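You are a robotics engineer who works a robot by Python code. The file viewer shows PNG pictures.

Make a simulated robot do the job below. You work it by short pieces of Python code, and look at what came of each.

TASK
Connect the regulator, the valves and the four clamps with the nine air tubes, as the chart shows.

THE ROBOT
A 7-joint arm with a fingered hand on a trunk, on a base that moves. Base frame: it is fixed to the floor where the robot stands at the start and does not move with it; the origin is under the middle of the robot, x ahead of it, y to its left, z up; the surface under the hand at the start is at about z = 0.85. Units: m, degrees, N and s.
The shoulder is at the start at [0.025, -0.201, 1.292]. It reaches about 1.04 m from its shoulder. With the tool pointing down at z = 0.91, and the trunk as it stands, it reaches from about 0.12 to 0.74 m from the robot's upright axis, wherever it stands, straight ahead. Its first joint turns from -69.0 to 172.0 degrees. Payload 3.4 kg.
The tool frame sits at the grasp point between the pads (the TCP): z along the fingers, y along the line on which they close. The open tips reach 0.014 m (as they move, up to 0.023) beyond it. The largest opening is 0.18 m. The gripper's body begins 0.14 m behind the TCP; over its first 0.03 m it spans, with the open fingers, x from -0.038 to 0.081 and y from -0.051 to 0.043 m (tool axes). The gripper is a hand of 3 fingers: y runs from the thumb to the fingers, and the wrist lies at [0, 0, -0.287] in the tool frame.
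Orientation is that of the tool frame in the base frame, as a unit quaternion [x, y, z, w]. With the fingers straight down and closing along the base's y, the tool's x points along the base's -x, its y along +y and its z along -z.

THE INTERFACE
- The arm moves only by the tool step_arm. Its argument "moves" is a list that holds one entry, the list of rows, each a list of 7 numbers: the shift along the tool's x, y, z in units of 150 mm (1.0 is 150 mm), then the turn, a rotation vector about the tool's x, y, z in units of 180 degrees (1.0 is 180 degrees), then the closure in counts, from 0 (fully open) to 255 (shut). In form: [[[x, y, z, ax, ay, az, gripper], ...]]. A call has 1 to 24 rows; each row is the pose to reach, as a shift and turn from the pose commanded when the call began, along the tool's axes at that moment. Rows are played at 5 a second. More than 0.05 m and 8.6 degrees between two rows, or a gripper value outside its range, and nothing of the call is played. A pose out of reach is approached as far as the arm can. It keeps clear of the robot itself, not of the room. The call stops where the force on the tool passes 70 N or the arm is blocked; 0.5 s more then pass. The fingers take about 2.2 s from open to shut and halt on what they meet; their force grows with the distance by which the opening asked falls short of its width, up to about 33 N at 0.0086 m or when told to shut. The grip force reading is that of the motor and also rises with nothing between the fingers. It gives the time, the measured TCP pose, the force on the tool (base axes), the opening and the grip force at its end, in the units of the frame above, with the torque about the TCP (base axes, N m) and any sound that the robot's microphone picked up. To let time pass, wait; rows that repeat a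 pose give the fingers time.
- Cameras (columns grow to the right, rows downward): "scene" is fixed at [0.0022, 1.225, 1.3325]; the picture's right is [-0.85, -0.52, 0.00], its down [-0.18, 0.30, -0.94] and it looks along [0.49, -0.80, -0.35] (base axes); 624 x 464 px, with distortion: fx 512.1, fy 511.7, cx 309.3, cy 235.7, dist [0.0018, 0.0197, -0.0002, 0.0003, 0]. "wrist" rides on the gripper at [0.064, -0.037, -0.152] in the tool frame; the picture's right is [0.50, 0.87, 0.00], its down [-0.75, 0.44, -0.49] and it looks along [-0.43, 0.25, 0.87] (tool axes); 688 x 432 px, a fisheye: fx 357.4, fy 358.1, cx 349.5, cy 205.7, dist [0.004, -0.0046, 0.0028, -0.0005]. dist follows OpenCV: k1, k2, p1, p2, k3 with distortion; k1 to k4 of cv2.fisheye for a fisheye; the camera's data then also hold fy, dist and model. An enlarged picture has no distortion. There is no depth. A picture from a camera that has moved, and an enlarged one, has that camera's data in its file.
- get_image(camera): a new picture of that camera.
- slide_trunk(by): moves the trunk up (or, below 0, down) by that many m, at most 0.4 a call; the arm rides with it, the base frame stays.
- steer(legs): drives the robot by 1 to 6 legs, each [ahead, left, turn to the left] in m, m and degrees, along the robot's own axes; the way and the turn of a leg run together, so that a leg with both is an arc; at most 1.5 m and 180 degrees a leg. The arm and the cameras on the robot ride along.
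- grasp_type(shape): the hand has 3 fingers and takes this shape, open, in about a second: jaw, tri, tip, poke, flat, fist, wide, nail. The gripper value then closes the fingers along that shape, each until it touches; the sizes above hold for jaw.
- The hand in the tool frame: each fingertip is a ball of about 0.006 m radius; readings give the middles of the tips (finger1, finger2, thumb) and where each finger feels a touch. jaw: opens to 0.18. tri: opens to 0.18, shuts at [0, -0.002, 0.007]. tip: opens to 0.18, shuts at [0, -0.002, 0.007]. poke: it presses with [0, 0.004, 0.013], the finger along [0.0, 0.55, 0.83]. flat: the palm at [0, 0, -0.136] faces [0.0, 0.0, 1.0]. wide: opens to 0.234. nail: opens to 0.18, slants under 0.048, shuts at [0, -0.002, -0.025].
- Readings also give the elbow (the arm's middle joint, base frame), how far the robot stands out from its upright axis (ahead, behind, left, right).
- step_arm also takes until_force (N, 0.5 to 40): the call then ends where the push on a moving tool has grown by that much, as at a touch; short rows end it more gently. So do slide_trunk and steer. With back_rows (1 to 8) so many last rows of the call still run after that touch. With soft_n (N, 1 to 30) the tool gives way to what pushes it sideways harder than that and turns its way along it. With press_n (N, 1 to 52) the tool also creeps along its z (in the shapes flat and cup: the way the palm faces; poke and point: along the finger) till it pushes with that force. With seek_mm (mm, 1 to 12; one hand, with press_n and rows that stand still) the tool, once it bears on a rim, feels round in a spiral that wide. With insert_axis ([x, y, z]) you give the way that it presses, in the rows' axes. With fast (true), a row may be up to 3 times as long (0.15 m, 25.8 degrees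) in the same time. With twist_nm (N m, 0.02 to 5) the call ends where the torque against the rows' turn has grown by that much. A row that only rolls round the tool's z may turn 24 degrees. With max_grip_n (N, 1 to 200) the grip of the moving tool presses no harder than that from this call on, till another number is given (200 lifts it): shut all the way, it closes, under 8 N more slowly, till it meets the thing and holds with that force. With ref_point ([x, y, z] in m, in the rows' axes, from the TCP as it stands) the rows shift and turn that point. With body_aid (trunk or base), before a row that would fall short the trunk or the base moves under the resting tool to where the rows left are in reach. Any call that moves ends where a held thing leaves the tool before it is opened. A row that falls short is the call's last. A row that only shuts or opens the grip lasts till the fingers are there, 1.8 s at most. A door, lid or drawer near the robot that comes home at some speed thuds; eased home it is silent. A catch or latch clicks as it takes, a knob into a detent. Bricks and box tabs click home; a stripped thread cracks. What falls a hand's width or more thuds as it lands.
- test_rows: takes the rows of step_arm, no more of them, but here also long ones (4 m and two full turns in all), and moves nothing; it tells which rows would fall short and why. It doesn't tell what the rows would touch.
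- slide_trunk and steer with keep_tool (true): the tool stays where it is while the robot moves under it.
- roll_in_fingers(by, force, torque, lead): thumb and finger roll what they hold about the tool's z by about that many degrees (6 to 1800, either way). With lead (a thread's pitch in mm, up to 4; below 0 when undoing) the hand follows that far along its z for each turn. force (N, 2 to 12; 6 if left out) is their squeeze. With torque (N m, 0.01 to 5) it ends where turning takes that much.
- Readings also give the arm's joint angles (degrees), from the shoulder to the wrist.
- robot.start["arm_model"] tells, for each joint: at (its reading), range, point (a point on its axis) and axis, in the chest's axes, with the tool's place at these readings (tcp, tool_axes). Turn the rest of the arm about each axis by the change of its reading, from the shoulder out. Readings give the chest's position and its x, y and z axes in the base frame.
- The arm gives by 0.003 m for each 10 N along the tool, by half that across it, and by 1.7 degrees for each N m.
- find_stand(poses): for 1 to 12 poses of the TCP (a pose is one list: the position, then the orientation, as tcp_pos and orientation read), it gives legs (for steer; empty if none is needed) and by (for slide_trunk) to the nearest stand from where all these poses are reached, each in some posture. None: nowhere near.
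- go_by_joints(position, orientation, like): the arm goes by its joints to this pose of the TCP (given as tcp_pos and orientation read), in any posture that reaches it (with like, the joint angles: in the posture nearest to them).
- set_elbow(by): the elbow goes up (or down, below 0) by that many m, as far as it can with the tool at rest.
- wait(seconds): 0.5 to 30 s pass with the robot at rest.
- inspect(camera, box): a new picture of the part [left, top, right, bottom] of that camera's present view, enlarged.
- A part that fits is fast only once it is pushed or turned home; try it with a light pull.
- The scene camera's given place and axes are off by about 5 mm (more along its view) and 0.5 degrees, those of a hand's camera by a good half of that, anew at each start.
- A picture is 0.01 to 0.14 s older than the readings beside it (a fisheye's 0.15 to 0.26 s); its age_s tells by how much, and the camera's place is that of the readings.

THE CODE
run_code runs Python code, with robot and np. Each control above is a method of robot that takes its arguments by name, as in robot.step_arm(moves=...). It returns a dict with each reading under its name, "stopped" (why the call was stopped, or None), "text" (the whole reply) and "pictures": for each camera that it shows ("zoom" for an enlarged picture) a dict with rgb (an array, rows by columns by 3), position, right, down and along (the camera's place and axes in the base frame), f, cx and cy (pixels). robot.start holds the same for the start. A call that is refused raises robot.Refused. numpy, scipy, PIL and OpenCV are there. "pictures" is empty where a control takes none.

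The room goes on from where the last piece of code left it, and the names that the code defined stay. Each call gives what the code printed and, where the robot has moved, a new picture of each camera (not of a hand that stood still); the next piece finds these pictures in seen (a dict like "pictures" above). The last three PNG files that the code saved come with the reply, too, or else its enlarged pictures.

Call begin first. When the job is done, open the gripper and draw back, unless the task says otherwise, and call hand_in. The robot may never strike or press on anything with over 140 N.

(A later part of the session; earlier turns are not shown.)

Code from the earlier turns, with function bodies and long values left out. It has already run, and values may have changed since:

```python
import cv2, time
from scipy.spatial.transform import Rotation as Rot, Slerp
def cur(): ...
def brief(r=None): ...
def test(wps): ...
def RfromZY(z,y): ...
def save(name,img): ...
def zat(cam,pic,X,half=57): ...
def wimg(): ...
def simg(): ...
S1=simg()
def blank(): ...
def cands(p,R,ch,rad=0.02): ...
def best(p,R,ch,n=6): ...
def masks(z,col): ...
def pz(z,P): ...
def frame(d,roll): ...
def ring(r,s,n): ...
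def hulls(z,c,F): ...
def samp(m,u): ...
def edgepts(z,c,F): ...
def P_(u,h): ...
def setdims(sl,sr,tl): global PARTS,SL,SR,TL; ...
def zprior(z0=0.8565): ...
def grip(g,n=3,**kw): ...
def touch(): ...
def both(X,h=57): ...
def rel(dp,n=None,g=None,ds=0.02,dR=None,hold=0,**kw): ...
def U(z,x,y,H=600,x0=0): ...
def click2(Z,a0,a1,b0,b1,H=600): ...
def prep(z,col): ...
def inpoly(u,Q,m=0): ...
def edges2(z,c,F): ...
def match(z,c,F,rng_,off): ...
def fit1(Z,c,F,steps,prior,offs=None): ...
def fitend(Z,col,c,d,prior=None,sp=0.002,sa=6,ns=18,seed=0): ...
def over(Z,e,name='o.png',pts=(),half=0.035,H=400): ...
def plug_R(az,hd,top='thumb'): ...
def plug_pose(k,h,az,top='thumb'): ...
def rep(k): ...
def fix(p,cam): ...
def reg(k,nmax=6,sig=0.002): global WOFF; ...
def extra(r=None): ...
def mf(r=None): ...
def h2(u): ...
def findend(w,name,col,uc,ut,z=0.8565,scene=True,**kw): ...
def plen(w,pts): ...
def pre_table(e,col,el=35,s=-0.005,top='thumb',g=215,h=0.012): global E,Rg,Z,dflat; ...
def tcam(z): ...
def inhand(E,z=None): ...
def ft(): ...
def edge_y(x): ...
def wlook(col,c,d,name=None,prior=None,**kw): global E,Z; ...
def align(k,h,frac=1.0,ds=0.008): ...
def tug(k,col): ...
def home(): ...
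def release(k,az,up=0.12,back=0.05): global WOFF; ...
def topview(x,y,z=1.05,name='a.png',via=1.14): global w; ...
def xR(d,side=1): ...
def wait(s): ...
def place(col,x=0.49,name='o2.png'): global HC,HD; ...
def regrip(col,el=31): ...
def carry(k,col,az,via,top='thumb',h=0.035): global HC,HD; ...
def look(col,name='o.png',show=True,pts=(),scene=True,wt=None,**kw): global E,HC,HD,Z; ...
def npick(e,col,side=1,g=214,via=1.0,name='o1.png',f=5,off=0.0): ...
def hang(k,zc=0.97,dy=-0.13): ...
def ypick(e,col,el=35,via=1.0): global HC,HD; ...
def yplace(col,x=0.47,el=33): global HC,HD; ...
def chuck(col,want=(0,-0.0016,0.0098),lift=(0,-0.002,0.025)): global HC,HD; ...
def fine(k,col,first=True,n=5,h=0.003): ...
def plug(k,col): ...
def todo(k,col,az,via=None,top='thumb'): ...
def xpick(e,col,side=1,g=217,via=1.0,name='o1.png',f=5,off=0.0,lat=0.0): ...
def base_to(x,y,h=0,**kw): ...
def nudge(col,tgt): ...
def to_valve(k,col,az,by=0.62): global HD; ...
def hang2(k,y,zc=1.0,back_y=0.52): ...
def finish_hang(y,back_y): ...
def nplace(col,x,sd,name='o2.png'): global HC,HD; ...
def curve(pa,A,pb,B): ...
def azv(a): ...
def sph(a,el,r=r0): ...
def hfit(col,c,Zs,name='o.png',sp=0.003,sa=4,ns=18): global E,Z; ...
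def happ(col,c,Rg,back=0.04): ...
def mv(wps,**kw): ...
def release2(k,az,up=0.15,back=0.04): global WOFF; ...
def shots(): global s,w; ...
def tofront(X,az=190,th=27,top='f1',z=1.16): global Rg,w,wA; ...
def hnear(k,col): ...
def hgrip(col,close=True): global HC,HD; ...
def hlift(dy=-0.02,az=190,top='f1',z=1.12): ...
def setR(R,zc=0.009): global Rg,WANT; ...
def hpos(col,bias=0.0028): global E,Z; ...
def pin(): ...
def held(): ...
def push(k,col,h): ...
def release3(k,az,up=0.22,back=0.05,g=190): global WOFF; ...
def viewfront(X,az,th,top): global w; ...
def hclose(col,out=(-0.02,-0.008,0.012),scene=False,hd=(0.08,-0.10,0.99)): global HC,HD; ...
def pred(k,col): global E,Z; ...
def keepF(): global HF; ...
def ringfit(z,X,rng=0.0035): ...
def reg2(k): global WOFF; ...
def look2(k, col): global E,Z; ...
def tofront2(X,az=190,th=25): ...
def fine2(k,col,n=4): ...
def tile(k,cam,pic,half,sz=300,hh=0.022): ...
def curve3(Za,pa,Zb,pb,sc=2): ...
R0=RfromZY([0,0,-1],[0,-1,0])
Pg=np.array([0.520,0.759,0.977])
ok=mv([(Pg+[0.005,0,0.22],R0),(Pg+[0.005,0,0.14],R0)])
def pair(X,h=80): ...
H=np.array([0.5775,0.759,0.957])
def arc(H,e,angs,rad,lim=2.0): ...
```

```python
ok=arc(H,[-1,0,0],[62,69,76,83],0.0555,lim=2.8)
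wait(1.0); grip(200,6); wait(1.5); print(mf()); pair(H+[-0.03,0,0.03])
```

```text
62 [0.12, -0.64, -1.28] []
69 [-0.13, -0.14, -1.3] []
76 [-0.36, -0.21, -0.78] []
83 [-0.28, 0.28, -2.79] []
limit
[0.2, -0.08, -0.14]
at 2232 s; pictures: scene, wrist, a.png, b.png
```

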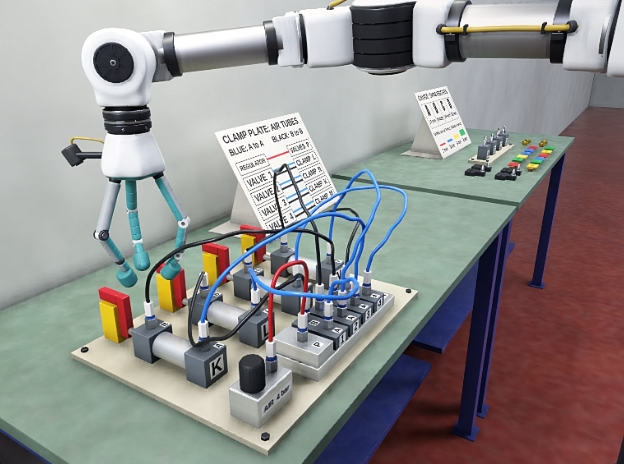

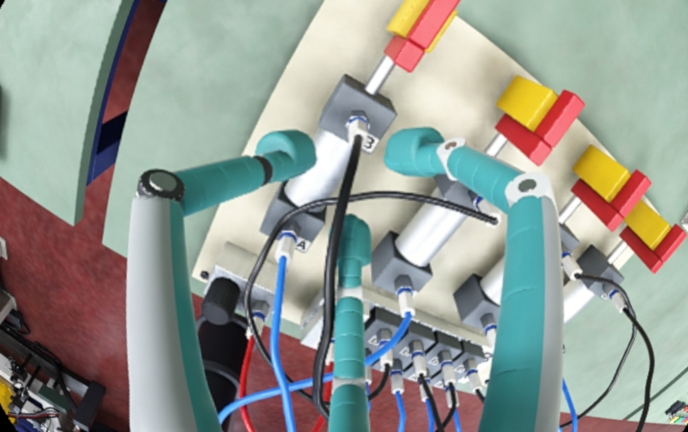

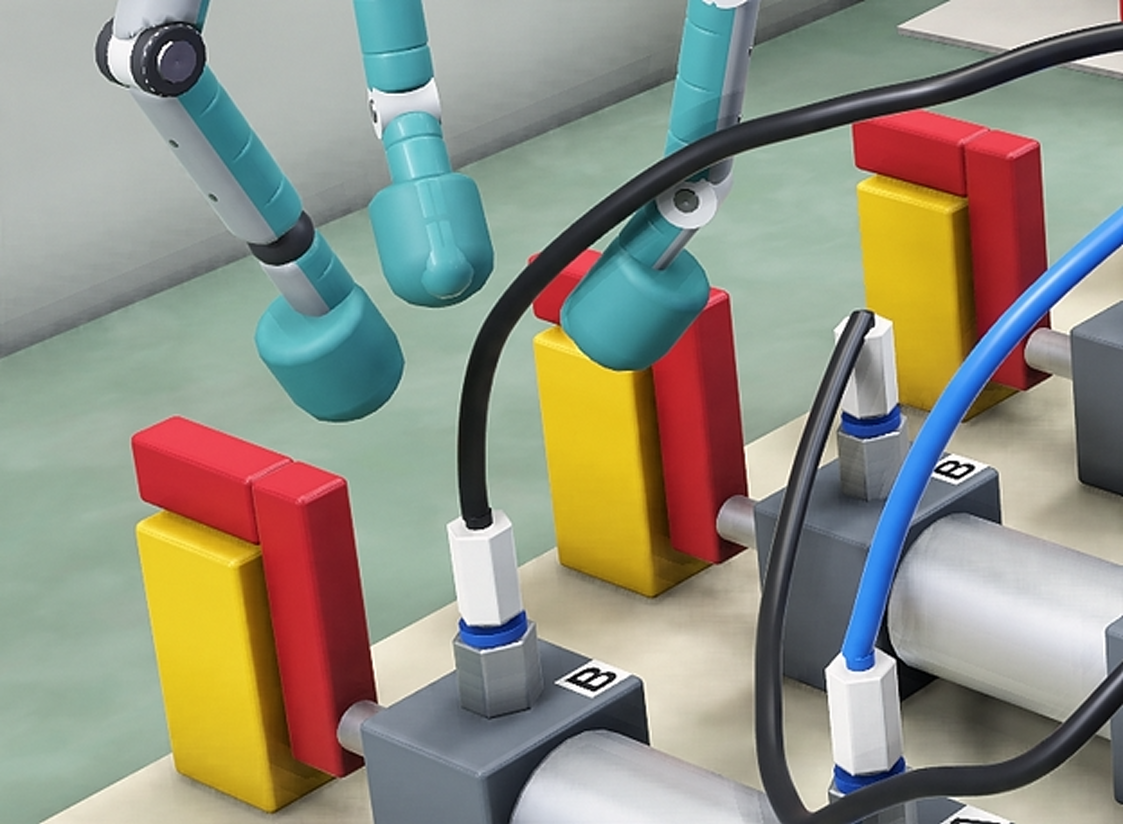

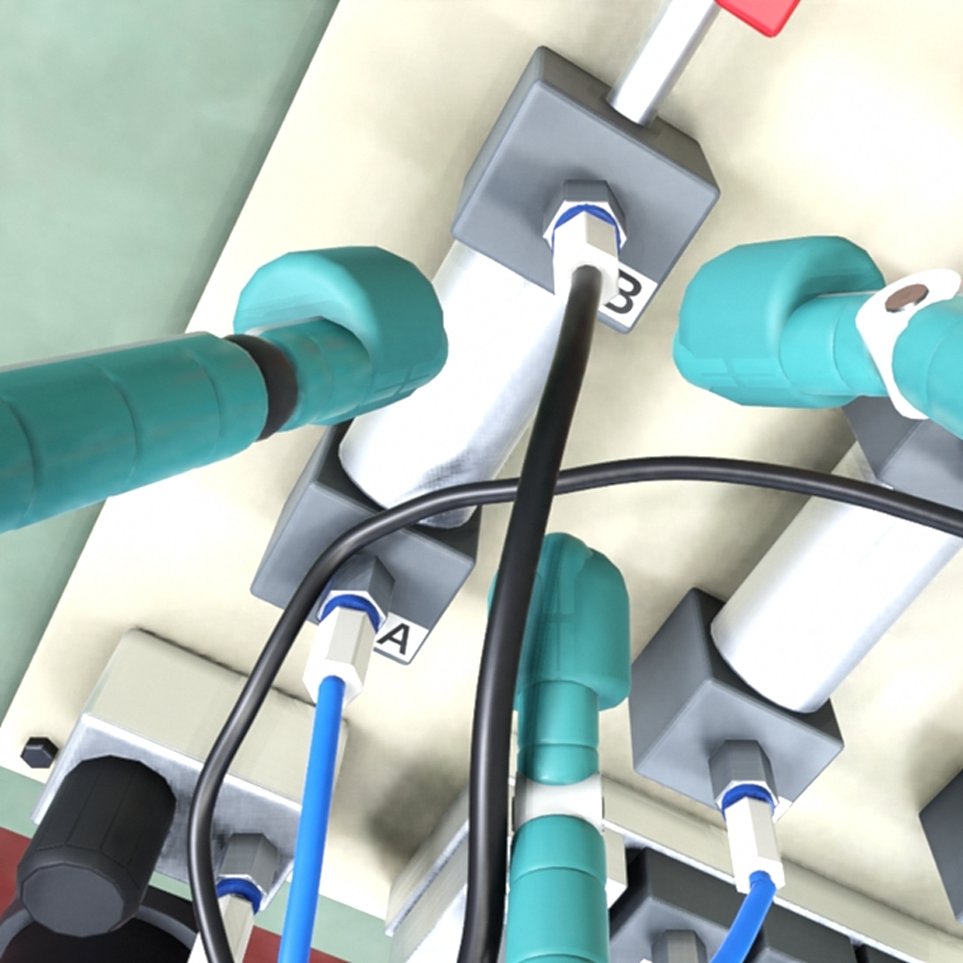

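```python
rel([0.008,-0.008,0.005],ds=0.006); r=rel([0.01,0,0.12],ds=0.02,until_force=2.0); wait(1.0); brief()
ok=mv([(np.array([0.575,0.68,1.15]),R0)]); wait(0.5)
s=simg();w=wimg();X=np.array([0.53,0.70,0.96])
Zs=zat('scene',s,X,70);Zw=zat('wrist',w,X,110)
save('a.png',cv2.resize(Zs['rgb'],None,fx=2,fy=2,interpolation=cv2.INTER_CUBIC));save('b.png',cv2.resize(Zw['rgb'],None,fx=2,fy=2,interpolation=cv2.INTER_CUBIC))
```

```text
t 2238.8 pos [0.5897, 0.7524, 1.1376] q [1.0, -0.001, -0.001, 0.001] F [0.2, -0.2, -0.7] T [-0.03, 0.02, -0.02] w 0.0387 ff 0.0 stop None J [100.0, 3.4, -96.9, 36.6, -79.5, 93.9, -57.1]
at 2241 s; pictures: scene, wrist, a.png, b.png
```

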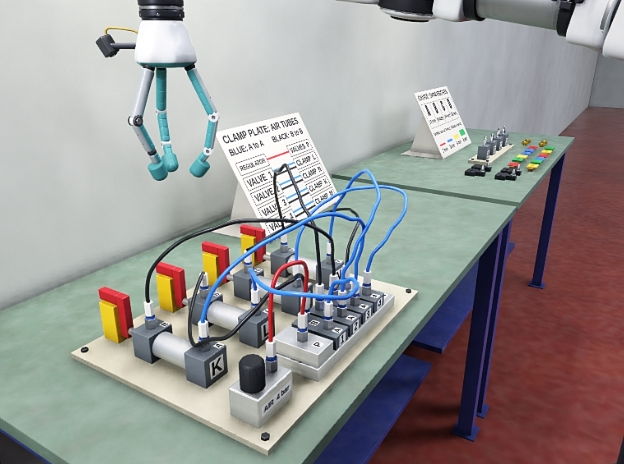

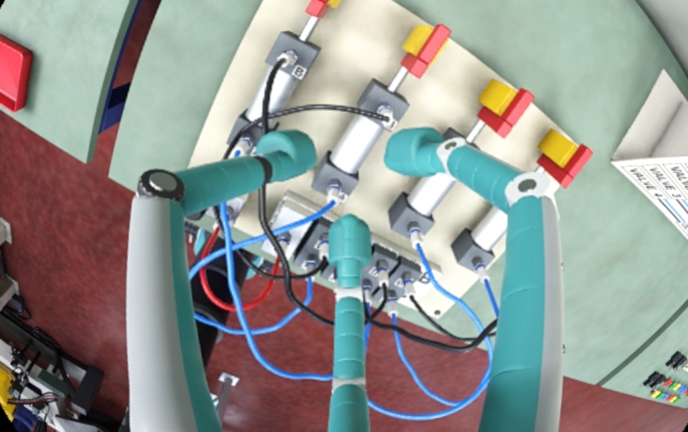

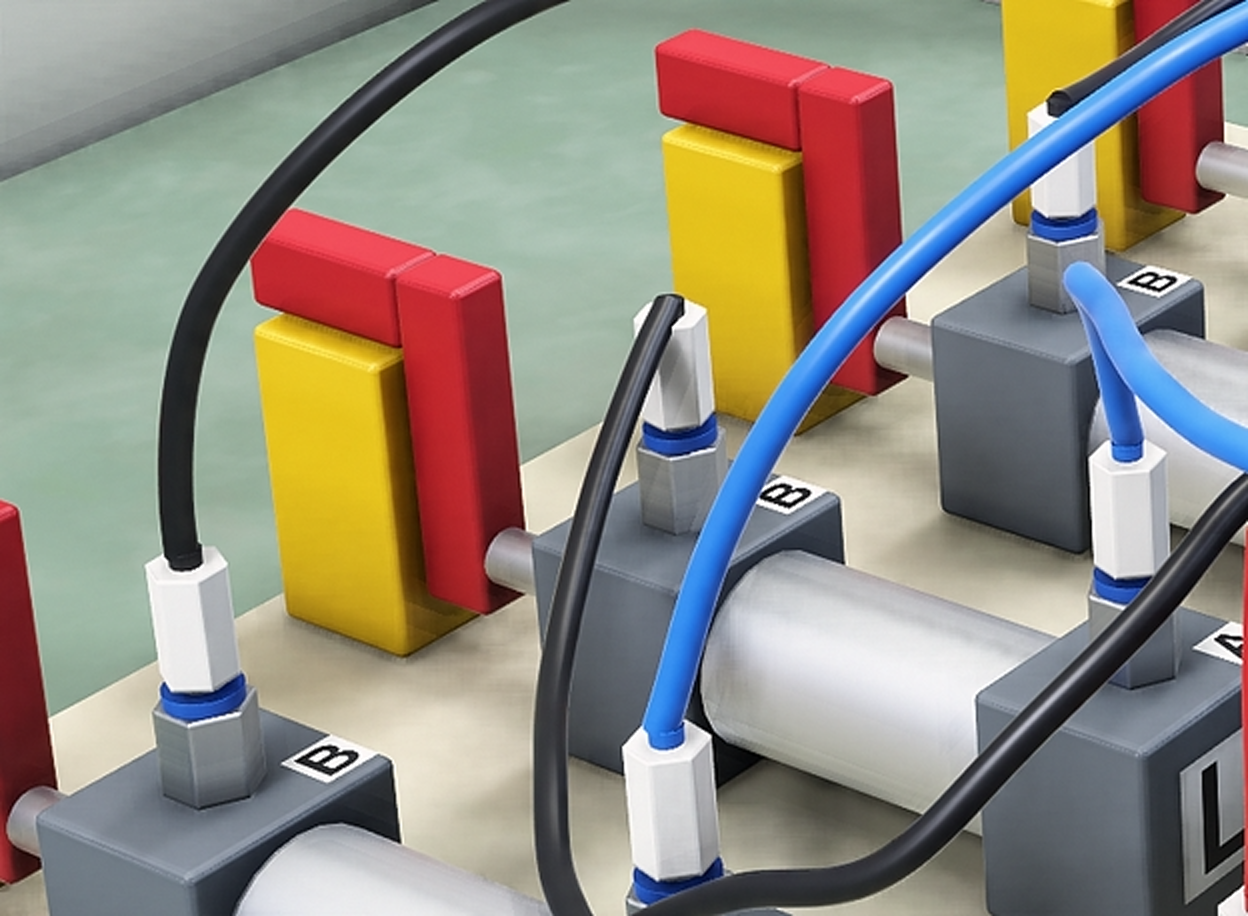

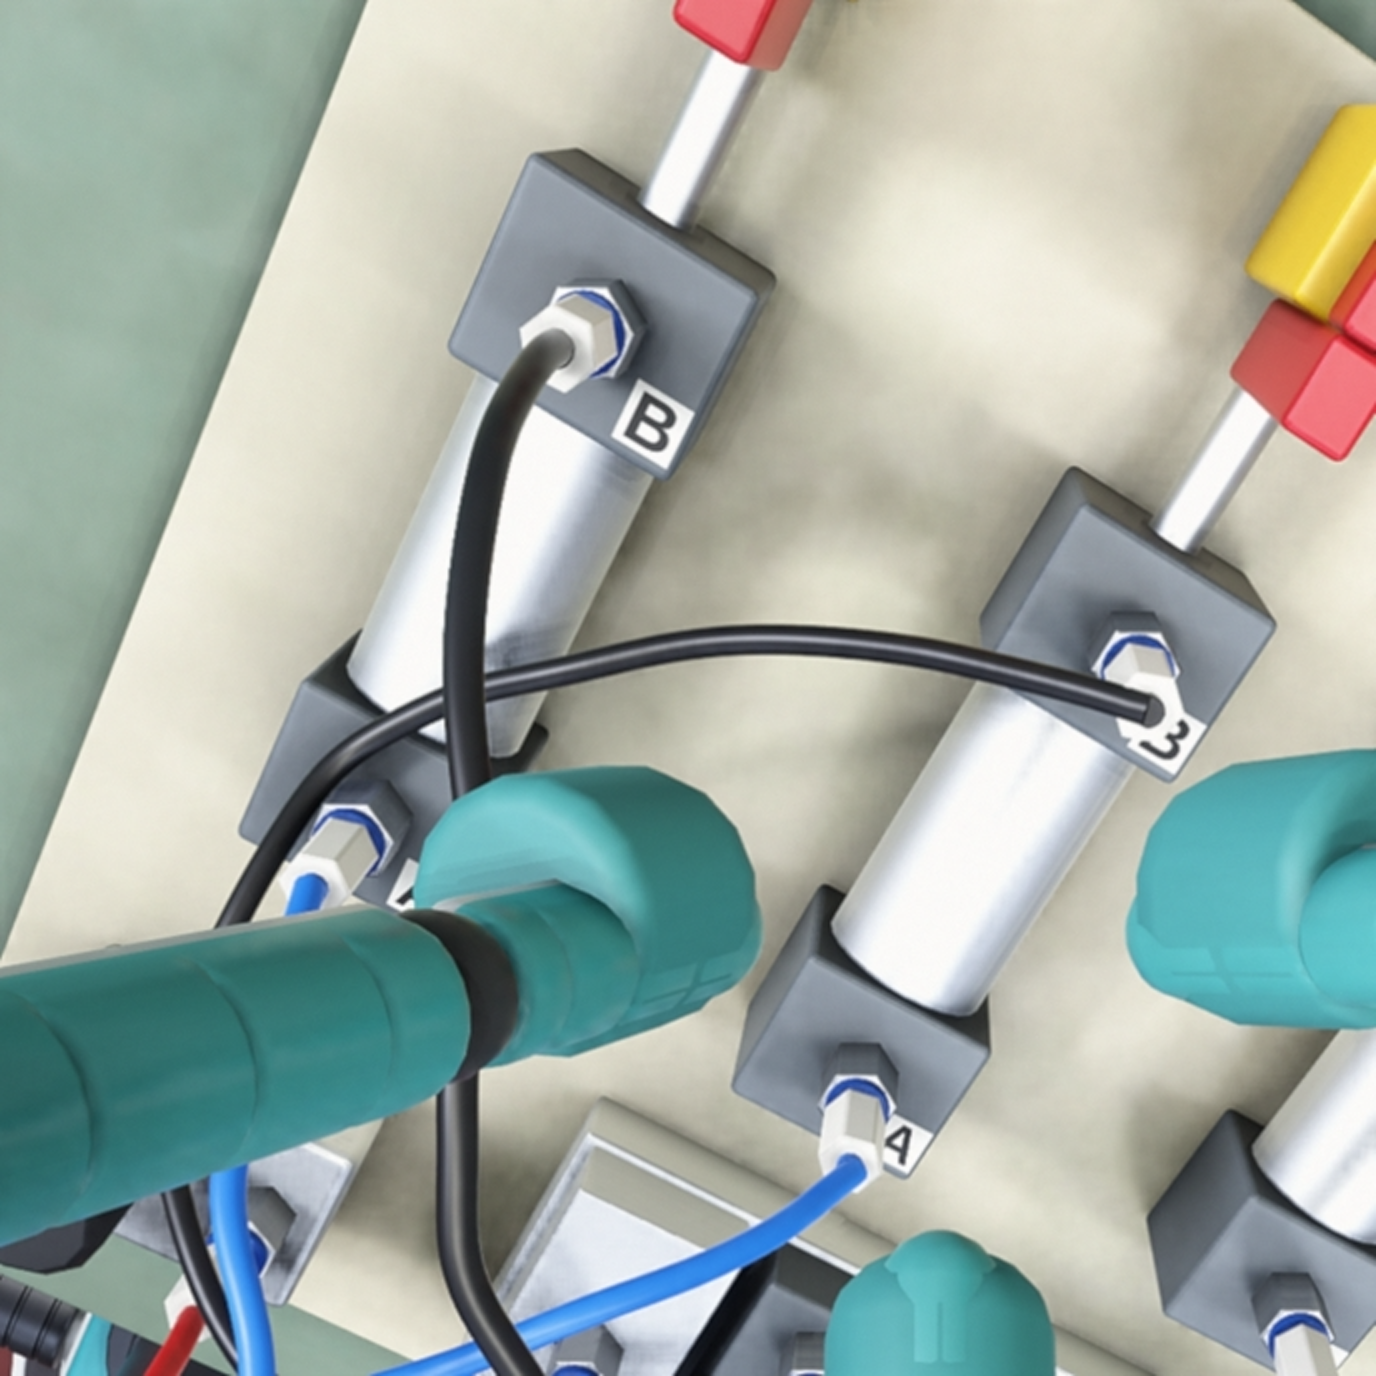

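```python
Zw1=Zw
ok=mv([(np.array([0.49,0.66,1.17]),Rot.from_euler('y',-22,degrees=True)*R0)]); wait(0.5)
w=wimg();Zw2=zat('wrist',w,X,110)
save('b.png',cv2.resize(Zw2['rgb'],None,fx=2,fy=2,interpolation=cv2.INTER_CUBIC))
```

```text
at 2243 s; pictures: scene, wrist, b.png
```

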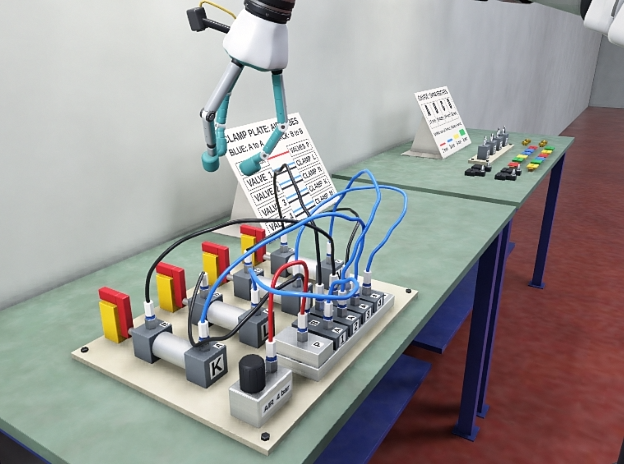

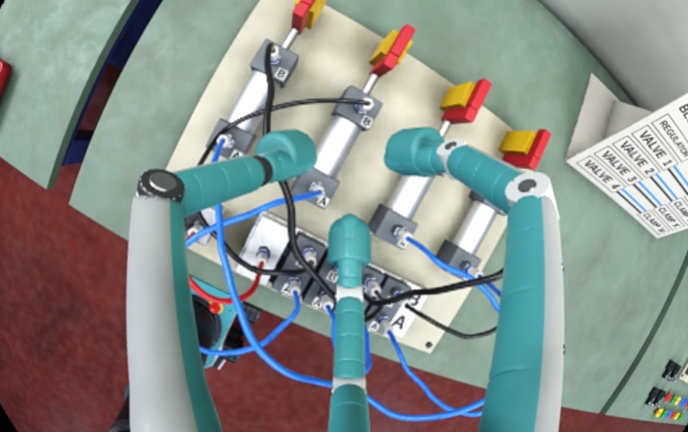

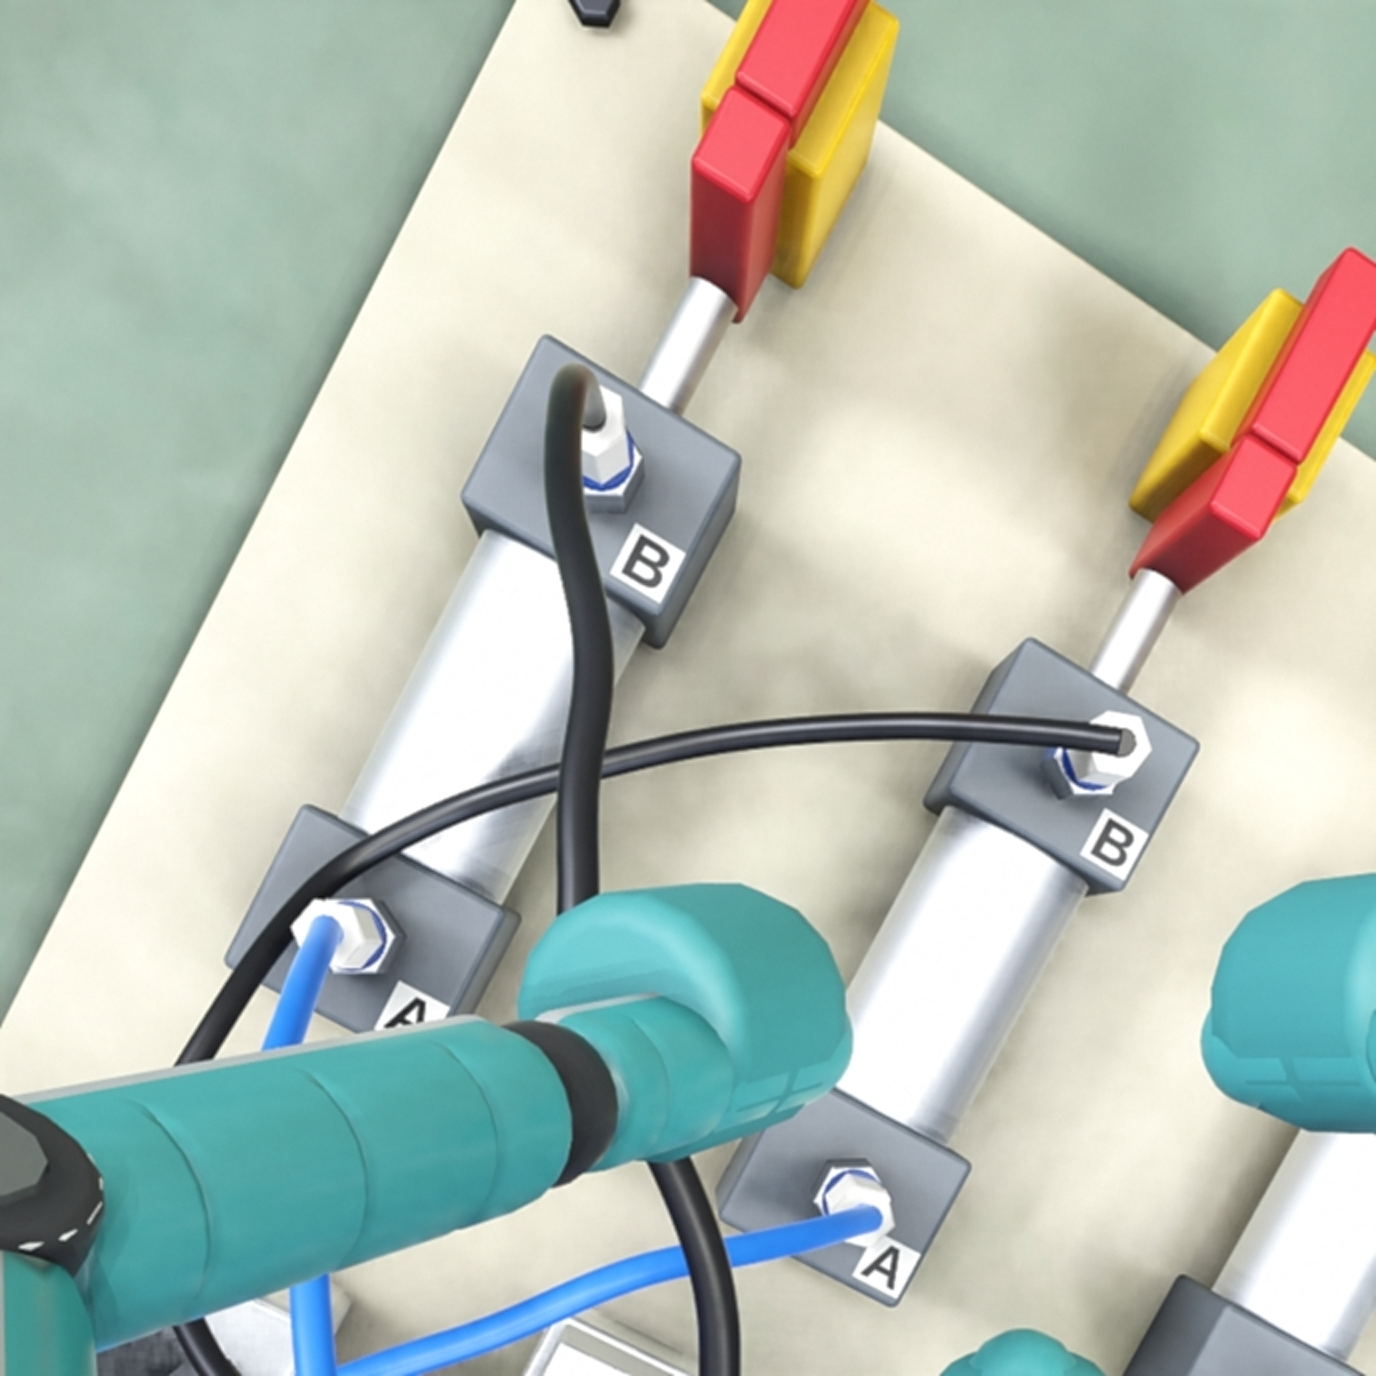

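```python
C1=curve3(Zw1,[(1148,709),(1050,682),(950,658),(850,642),(750,640),(650,652),(550,675),(420,712),(330,770)],Zw2,[(1130,742),(1120,741),(1020,731),(920,726),(820,729),(720,742),(620,761),(520,786),(420,824),(330,878),(270,945),(200,1055)])
print(np.round(C1,4)); print(np.round(np.linalg.norm(C1-C1[0],axis=1),3))
for az in [25,205]:
    e=azv(az); Rr=RfromZY([0,0,-1],e); print(az,test([(np.array([0.56,0.685,1.10]),Rr),(np.array([0.557,0.685,0.935]),Rr),(np.array([0.577,0.64,1.015]),Rr)])[:200])
```

```text
[[0.5759 0.6388 0.9565]
 [0.5695 0.6555 0.9482]
 [0.5622 0.6729 0.9394]
 [0.5532 0.6901 0.9302]
 [0.542  0.7069 0.923 ]
 [0.5293 0.7231 0.9206]
 [0.5151 0.7385 0.9208]
 [0.4932 0.7589 0.9158]
 [0.4737 0.7701 0.9189]]
[0.    0.02  0.041 0.062 0.083 0.103 0.122 0.151 0.171]
25 every row is in reach
fingertips at the last pose, as now bent (base frame): [[0.579, 0.665, 1.008], [0.599, 0.623, 1.008], [0.554, 0.628, 1.008]]
205 every row is in reach
fingertips at the last pose, as now bent (base frame): [[0.575, 0.612, 1.009], [0.556, 0.654, 1.007], [0.601, 0.649, 1.008]]
at 2243 s; pictures: scene, wrist
```

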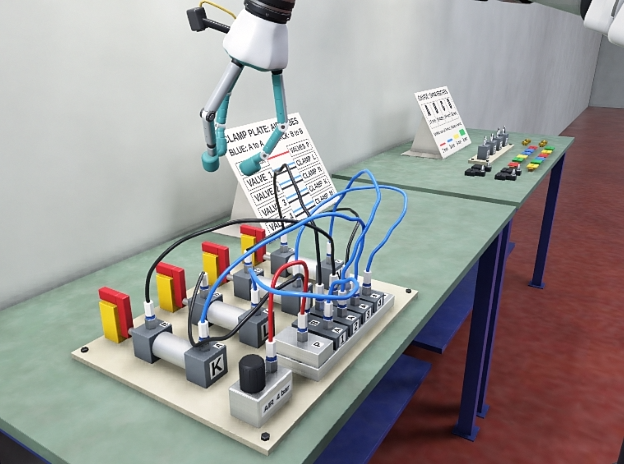

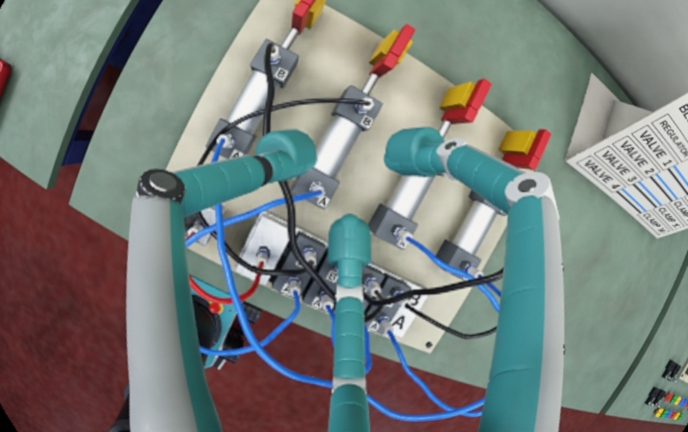

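```python
A=curve3(Zw2,[(570,380),(566,500),(592,650),(582,780),(578,900),(672,1170),(720,1370)],S1 if False else s,[(2*148,2*300),(2*147,2*288),(2*150,2*272),(2*160,2*257),(2*175,2*243),(2*192,2*232),(2*212,2*224),(2*232,2*221),(2*255,2*222),(2*280,2*224),(2*305,2*227),(2*322,2*233)])
print(np.round(A,3))
RL=RfromZY([0,0,-1],azv(207))
ok=mv([(np.array([0.575,0.645,1.19]),R0),(np.array([0.575,0.645,1.17]),RL)]);print(ok)
if ok:
    r=rel([-0.006,0.006,-0.17],ds=0.02,until_force=2.5);wait(0.5);brief();print(tcam(wimg())[0]);shots()
```

```text
[[0.57  0.756 1.005]
 [0.547 0.744 1.037]
 [0.527 0.729 1.057]
 [0.51  0.721 1.069]
 [0.495 0.714 1.076]
 [0.468 0.686 1.082]
 [0.445 0.667 1.08 ]]
True
t 2253.9 pos [0.5699, 0.6513, 1.0007] q [0.853, -0.522, 0.001, 0.001] F [0.6, -0.2, -0.1] T [-0.02, -0.06, 0.0] w 0.0387 ff 0.0 stop None J [91.9, 19.8, -102.2, 55.6, -82.5, 81.2, 8.0]
[0.5688 0.6505 1.0013]
at 2254 s; pictures: scene, wrist, a.png, b.png
```

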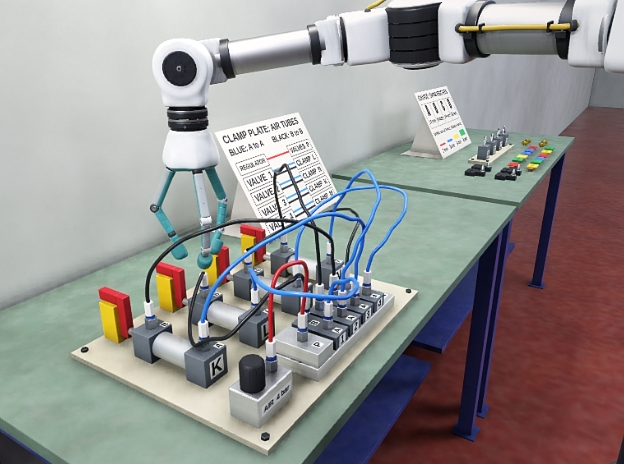

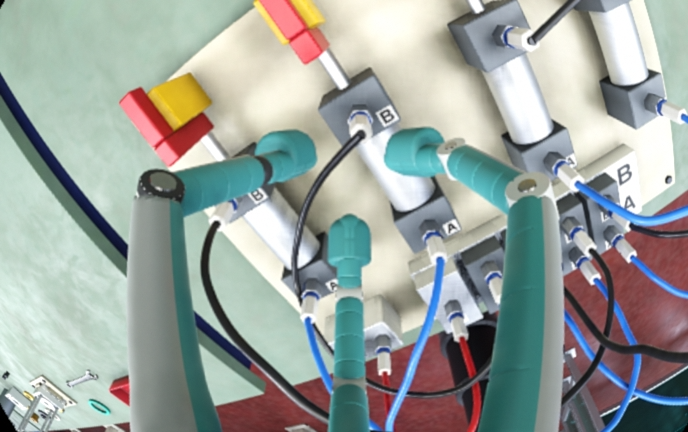

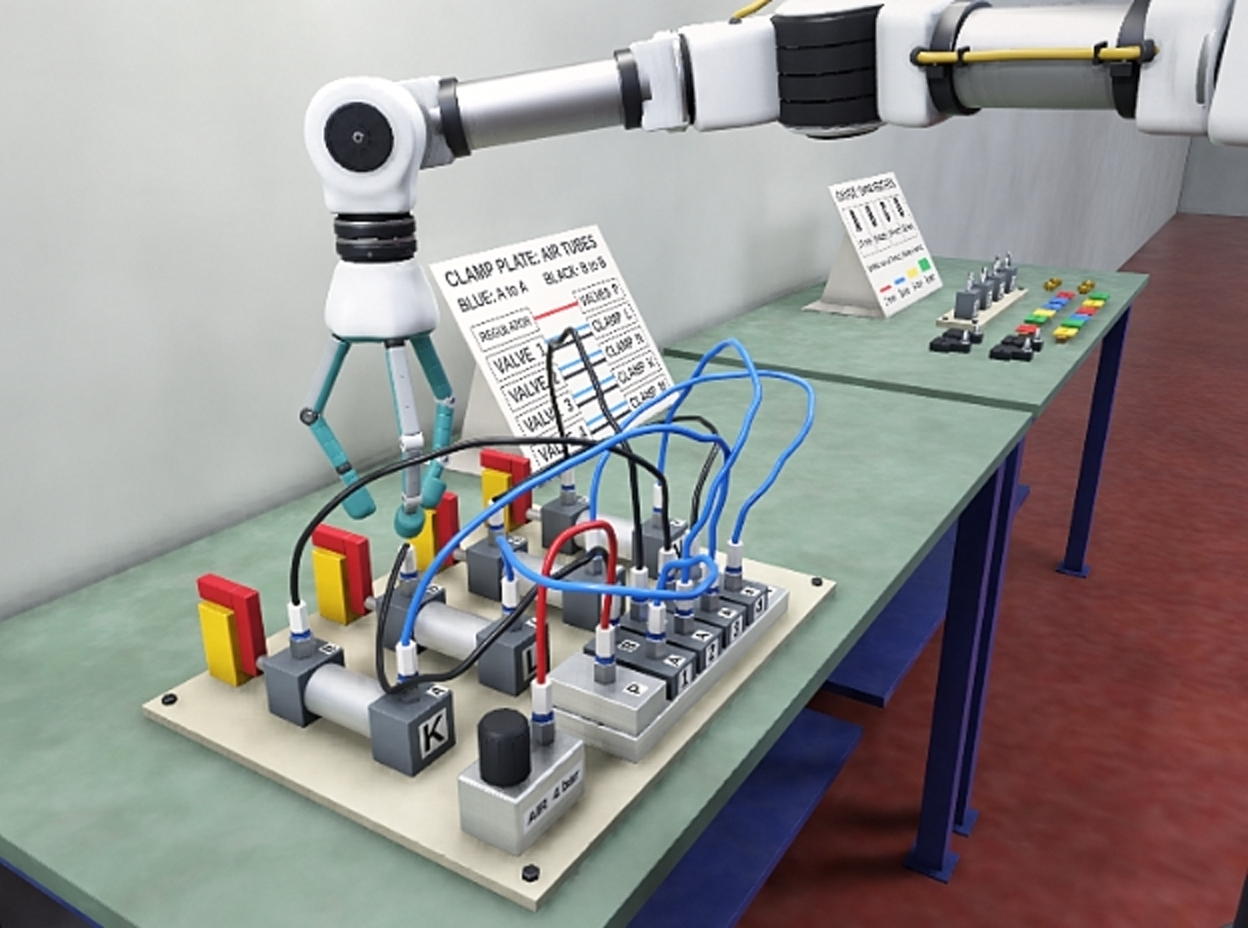

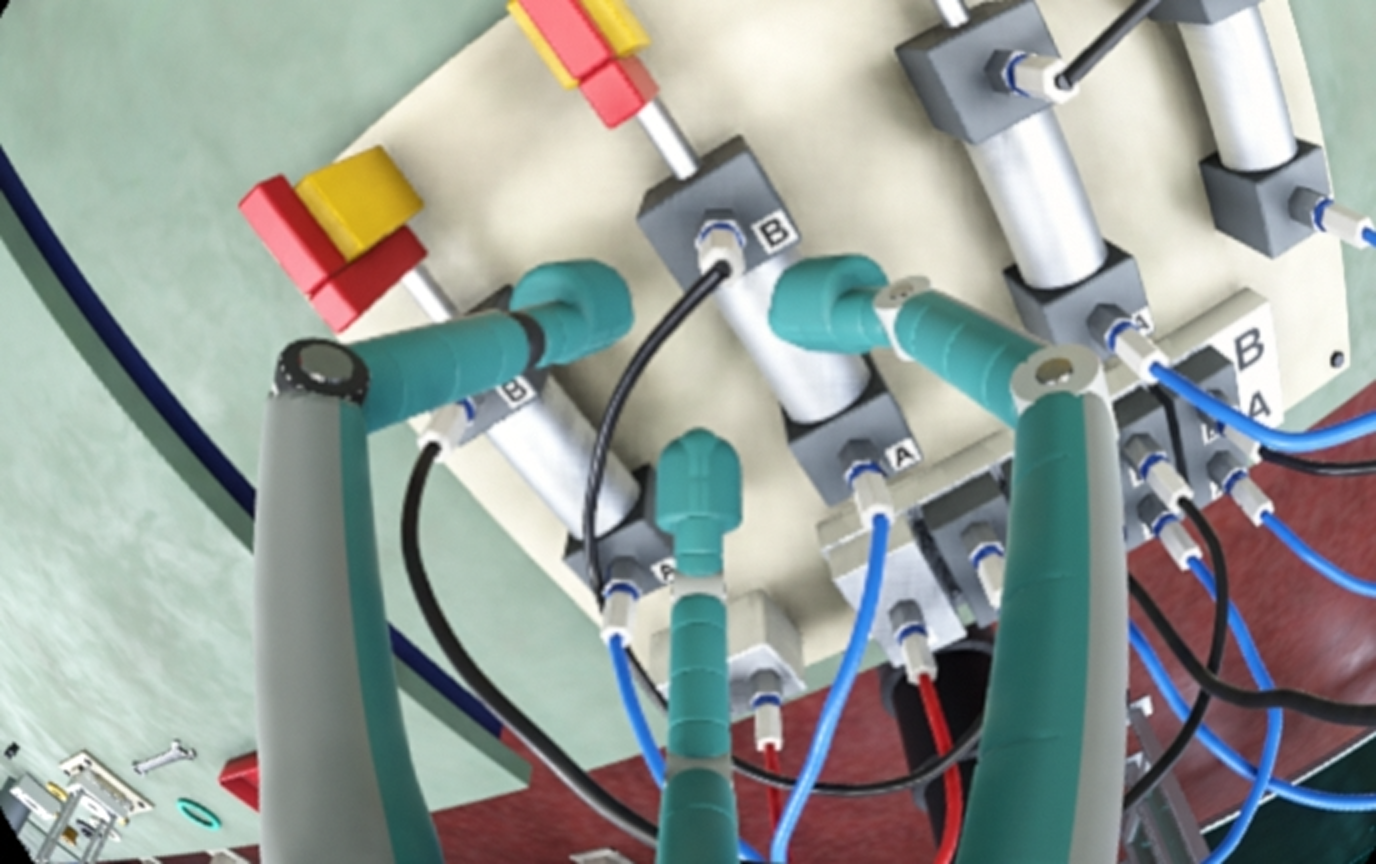

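```python
r=rel(np.array([0.561,0.664,0.965])-cur()[0],ds=0.008,until_force=2.0)
if not r['stopped']: r=rel(np.array([0.5535,0.6835,0.929])-cur()[0],ds=0.008,until_force=2.0)
if not r['stopped']:
    grip(240,4); rel(-azv(207)*0.003,n=1); grip(255,6,max_grip_n=6)
brief(); print(touch()); HL=np.array([0.5765,0.6388,0.9565]); pair(HL+[-0.03,0.04,0.0])
```

```text
t 2261.8 pos [0.5555, 0.6834, 0.9277] q [0.853, -0.522, 0.001, 0.001] F [0.5, -0.2, 0.1] T [-0.03, -0.01, 0.03] w 0.0 ff 6.0 stop None J [86.1, 16.2, -103.4, 54.3, -85.1, 75.7, 10.9]
['mean force: [-0.14, -0.08, -0.17]', 'fingertips: [[0.0054, 0.0036, 0.0087], [-0.0038, 0.0033, 0.009], [-0.0007, -0.0022, 0.0082]]']
at 2262 s; pictures: scene, wrist, a.png, b.png
```

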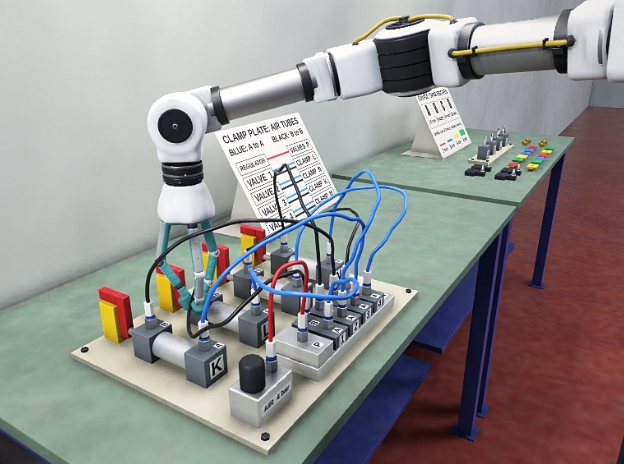

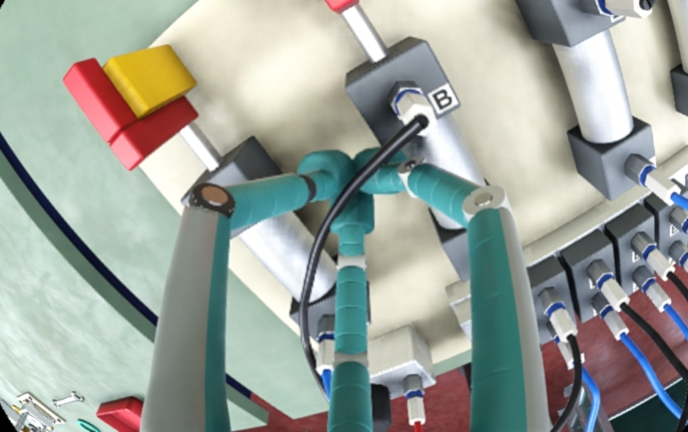

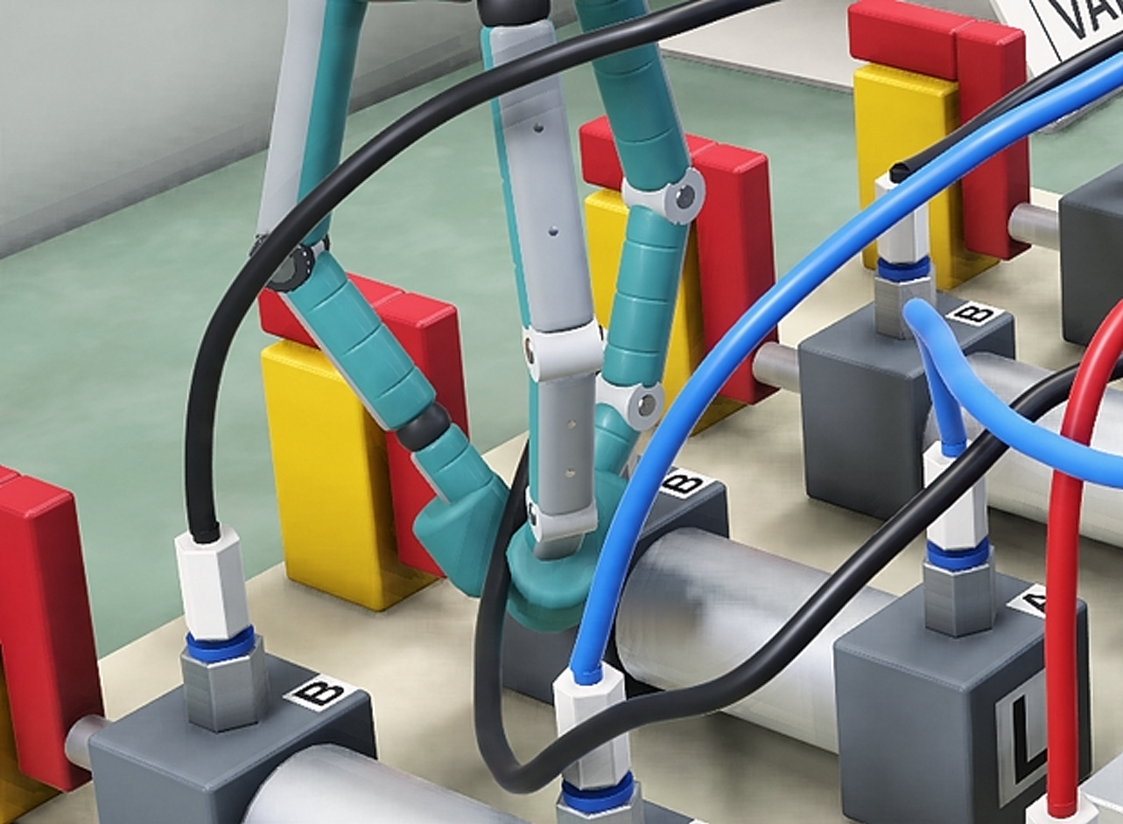

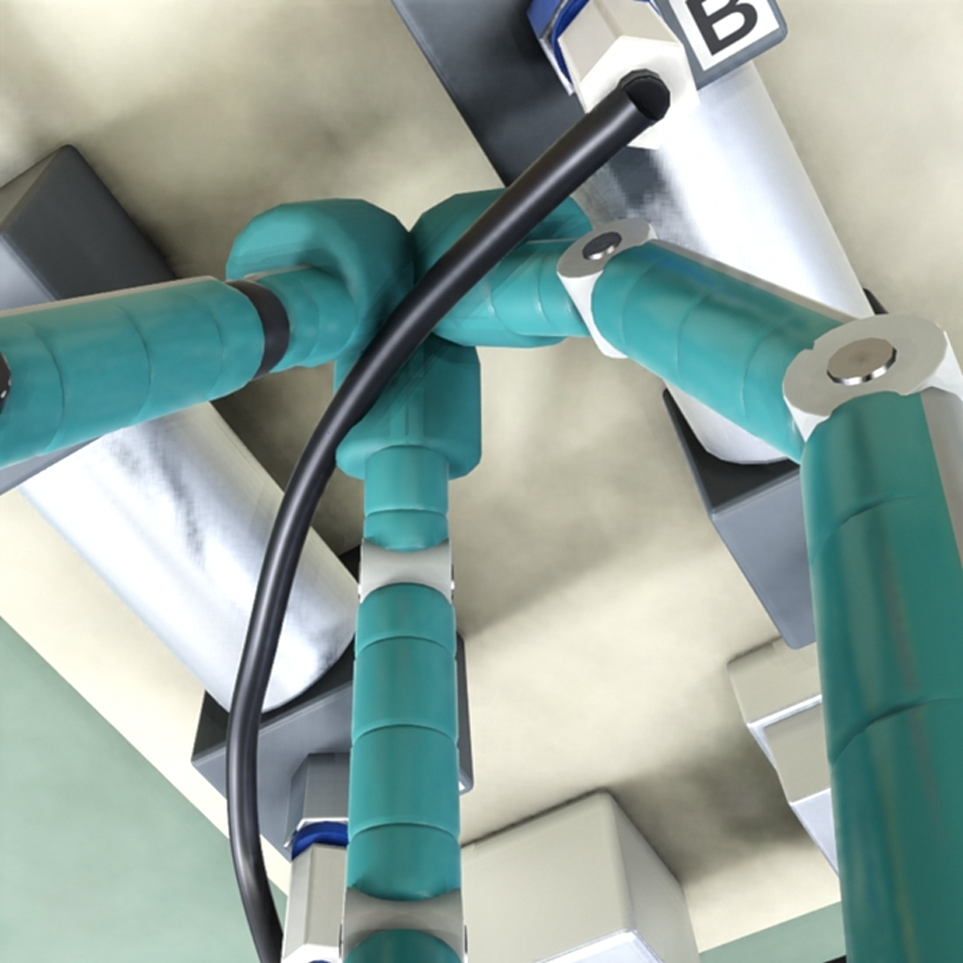

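```python
ok=arc(HL,azv(115),[-22,-12,-2,8,18,28,38,48],0.052,lim=2.2); pair(HL+[-0.05,0.04,0.03],110)
```

```text
-22 [0.02, -0.01, 0.08] []
-12 [-0.47, 0.18, -0.05] []
-2 [0.23, 0.12, -0.31] []
8 [0.32, -0.48, 0.3] []
18 [0.44, -0.27, -0.2] []
28 [-0.09, 0.21, -0.17] []
38 [-0.11, -0.16, -0.56] []
48 [0.03, 0.3, -0.6] []
at 2269 s; pictures: scene, wrist, a.png, b.png
```

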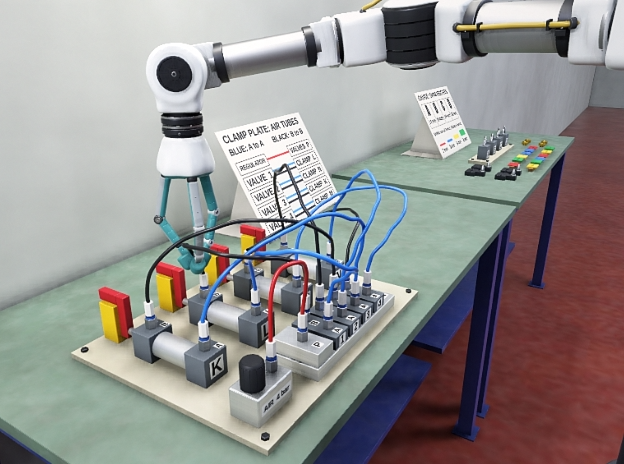

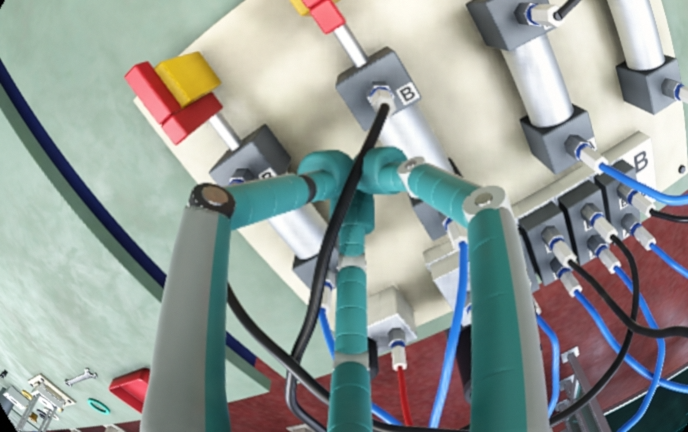

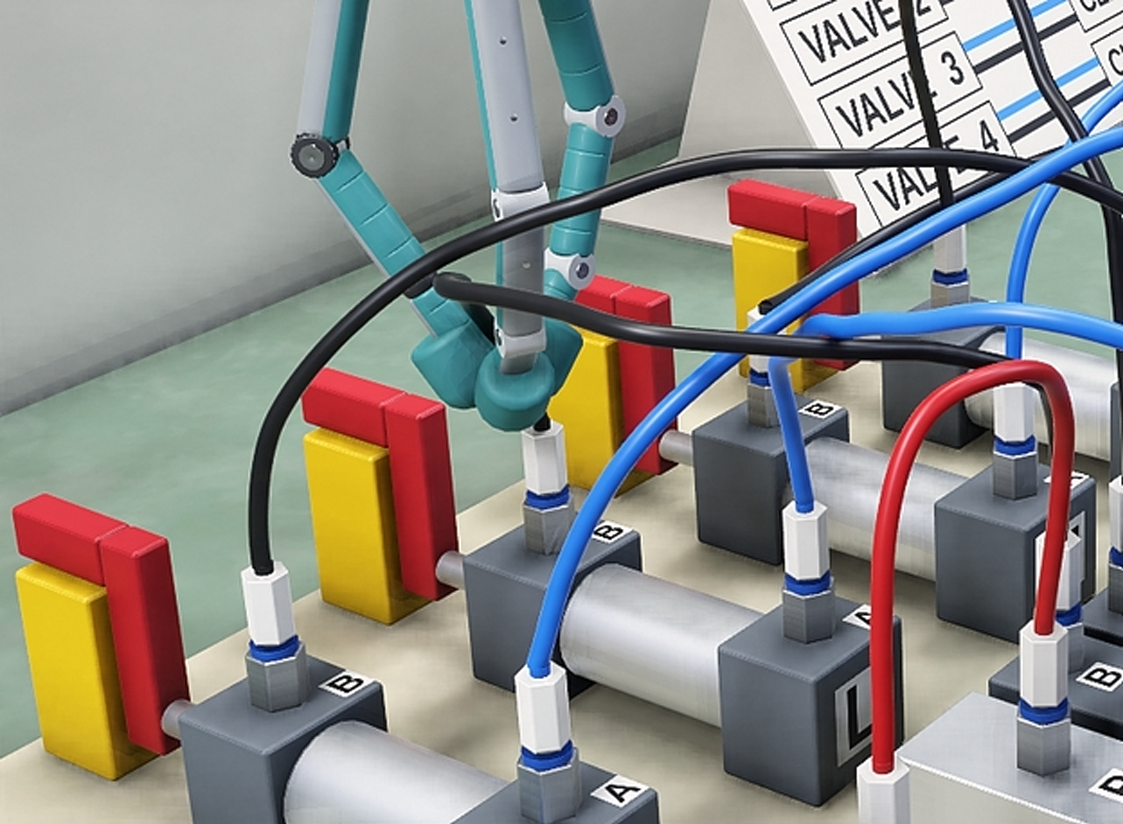

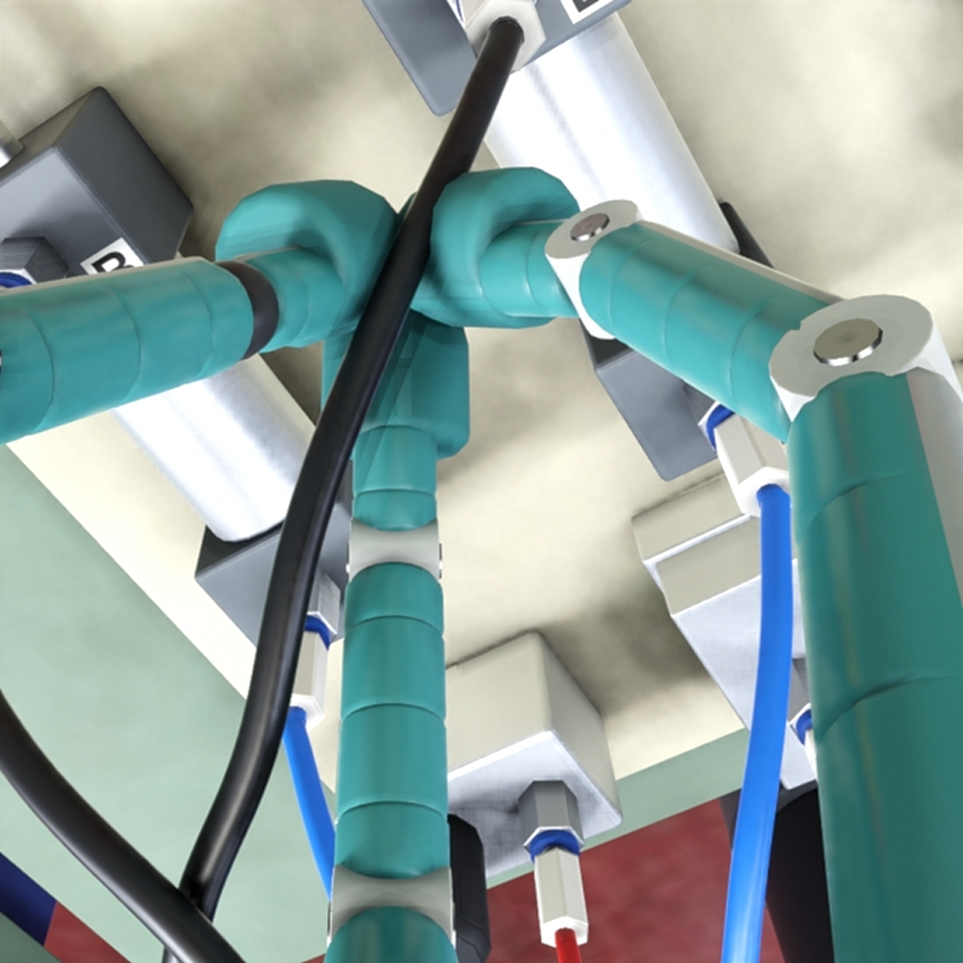

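```python
ok=arc(HL,azv(115),[57,66,74,82,88],[0.051,0.050,0.049,0.048,0.047],lim=2.4)
wait(1.0); grip(200,6); wait(1.5); print(mf()); pair(HL+[-0.05,0.04,0.03],110)
```

```text
57 [-0.1, 0.39, 0.3] []
66 [-0.09, -0.14, -0.84] []
74 [-0.23, 0.64, -0.66] []
82 [-0.05, 1.21, -1.24] []
88 [-0.41, 0.85, 0.32] []
[0.24, -0.07, -0.06]
at 2278 s; pictures: scene, wrist, a.png, b.png
```

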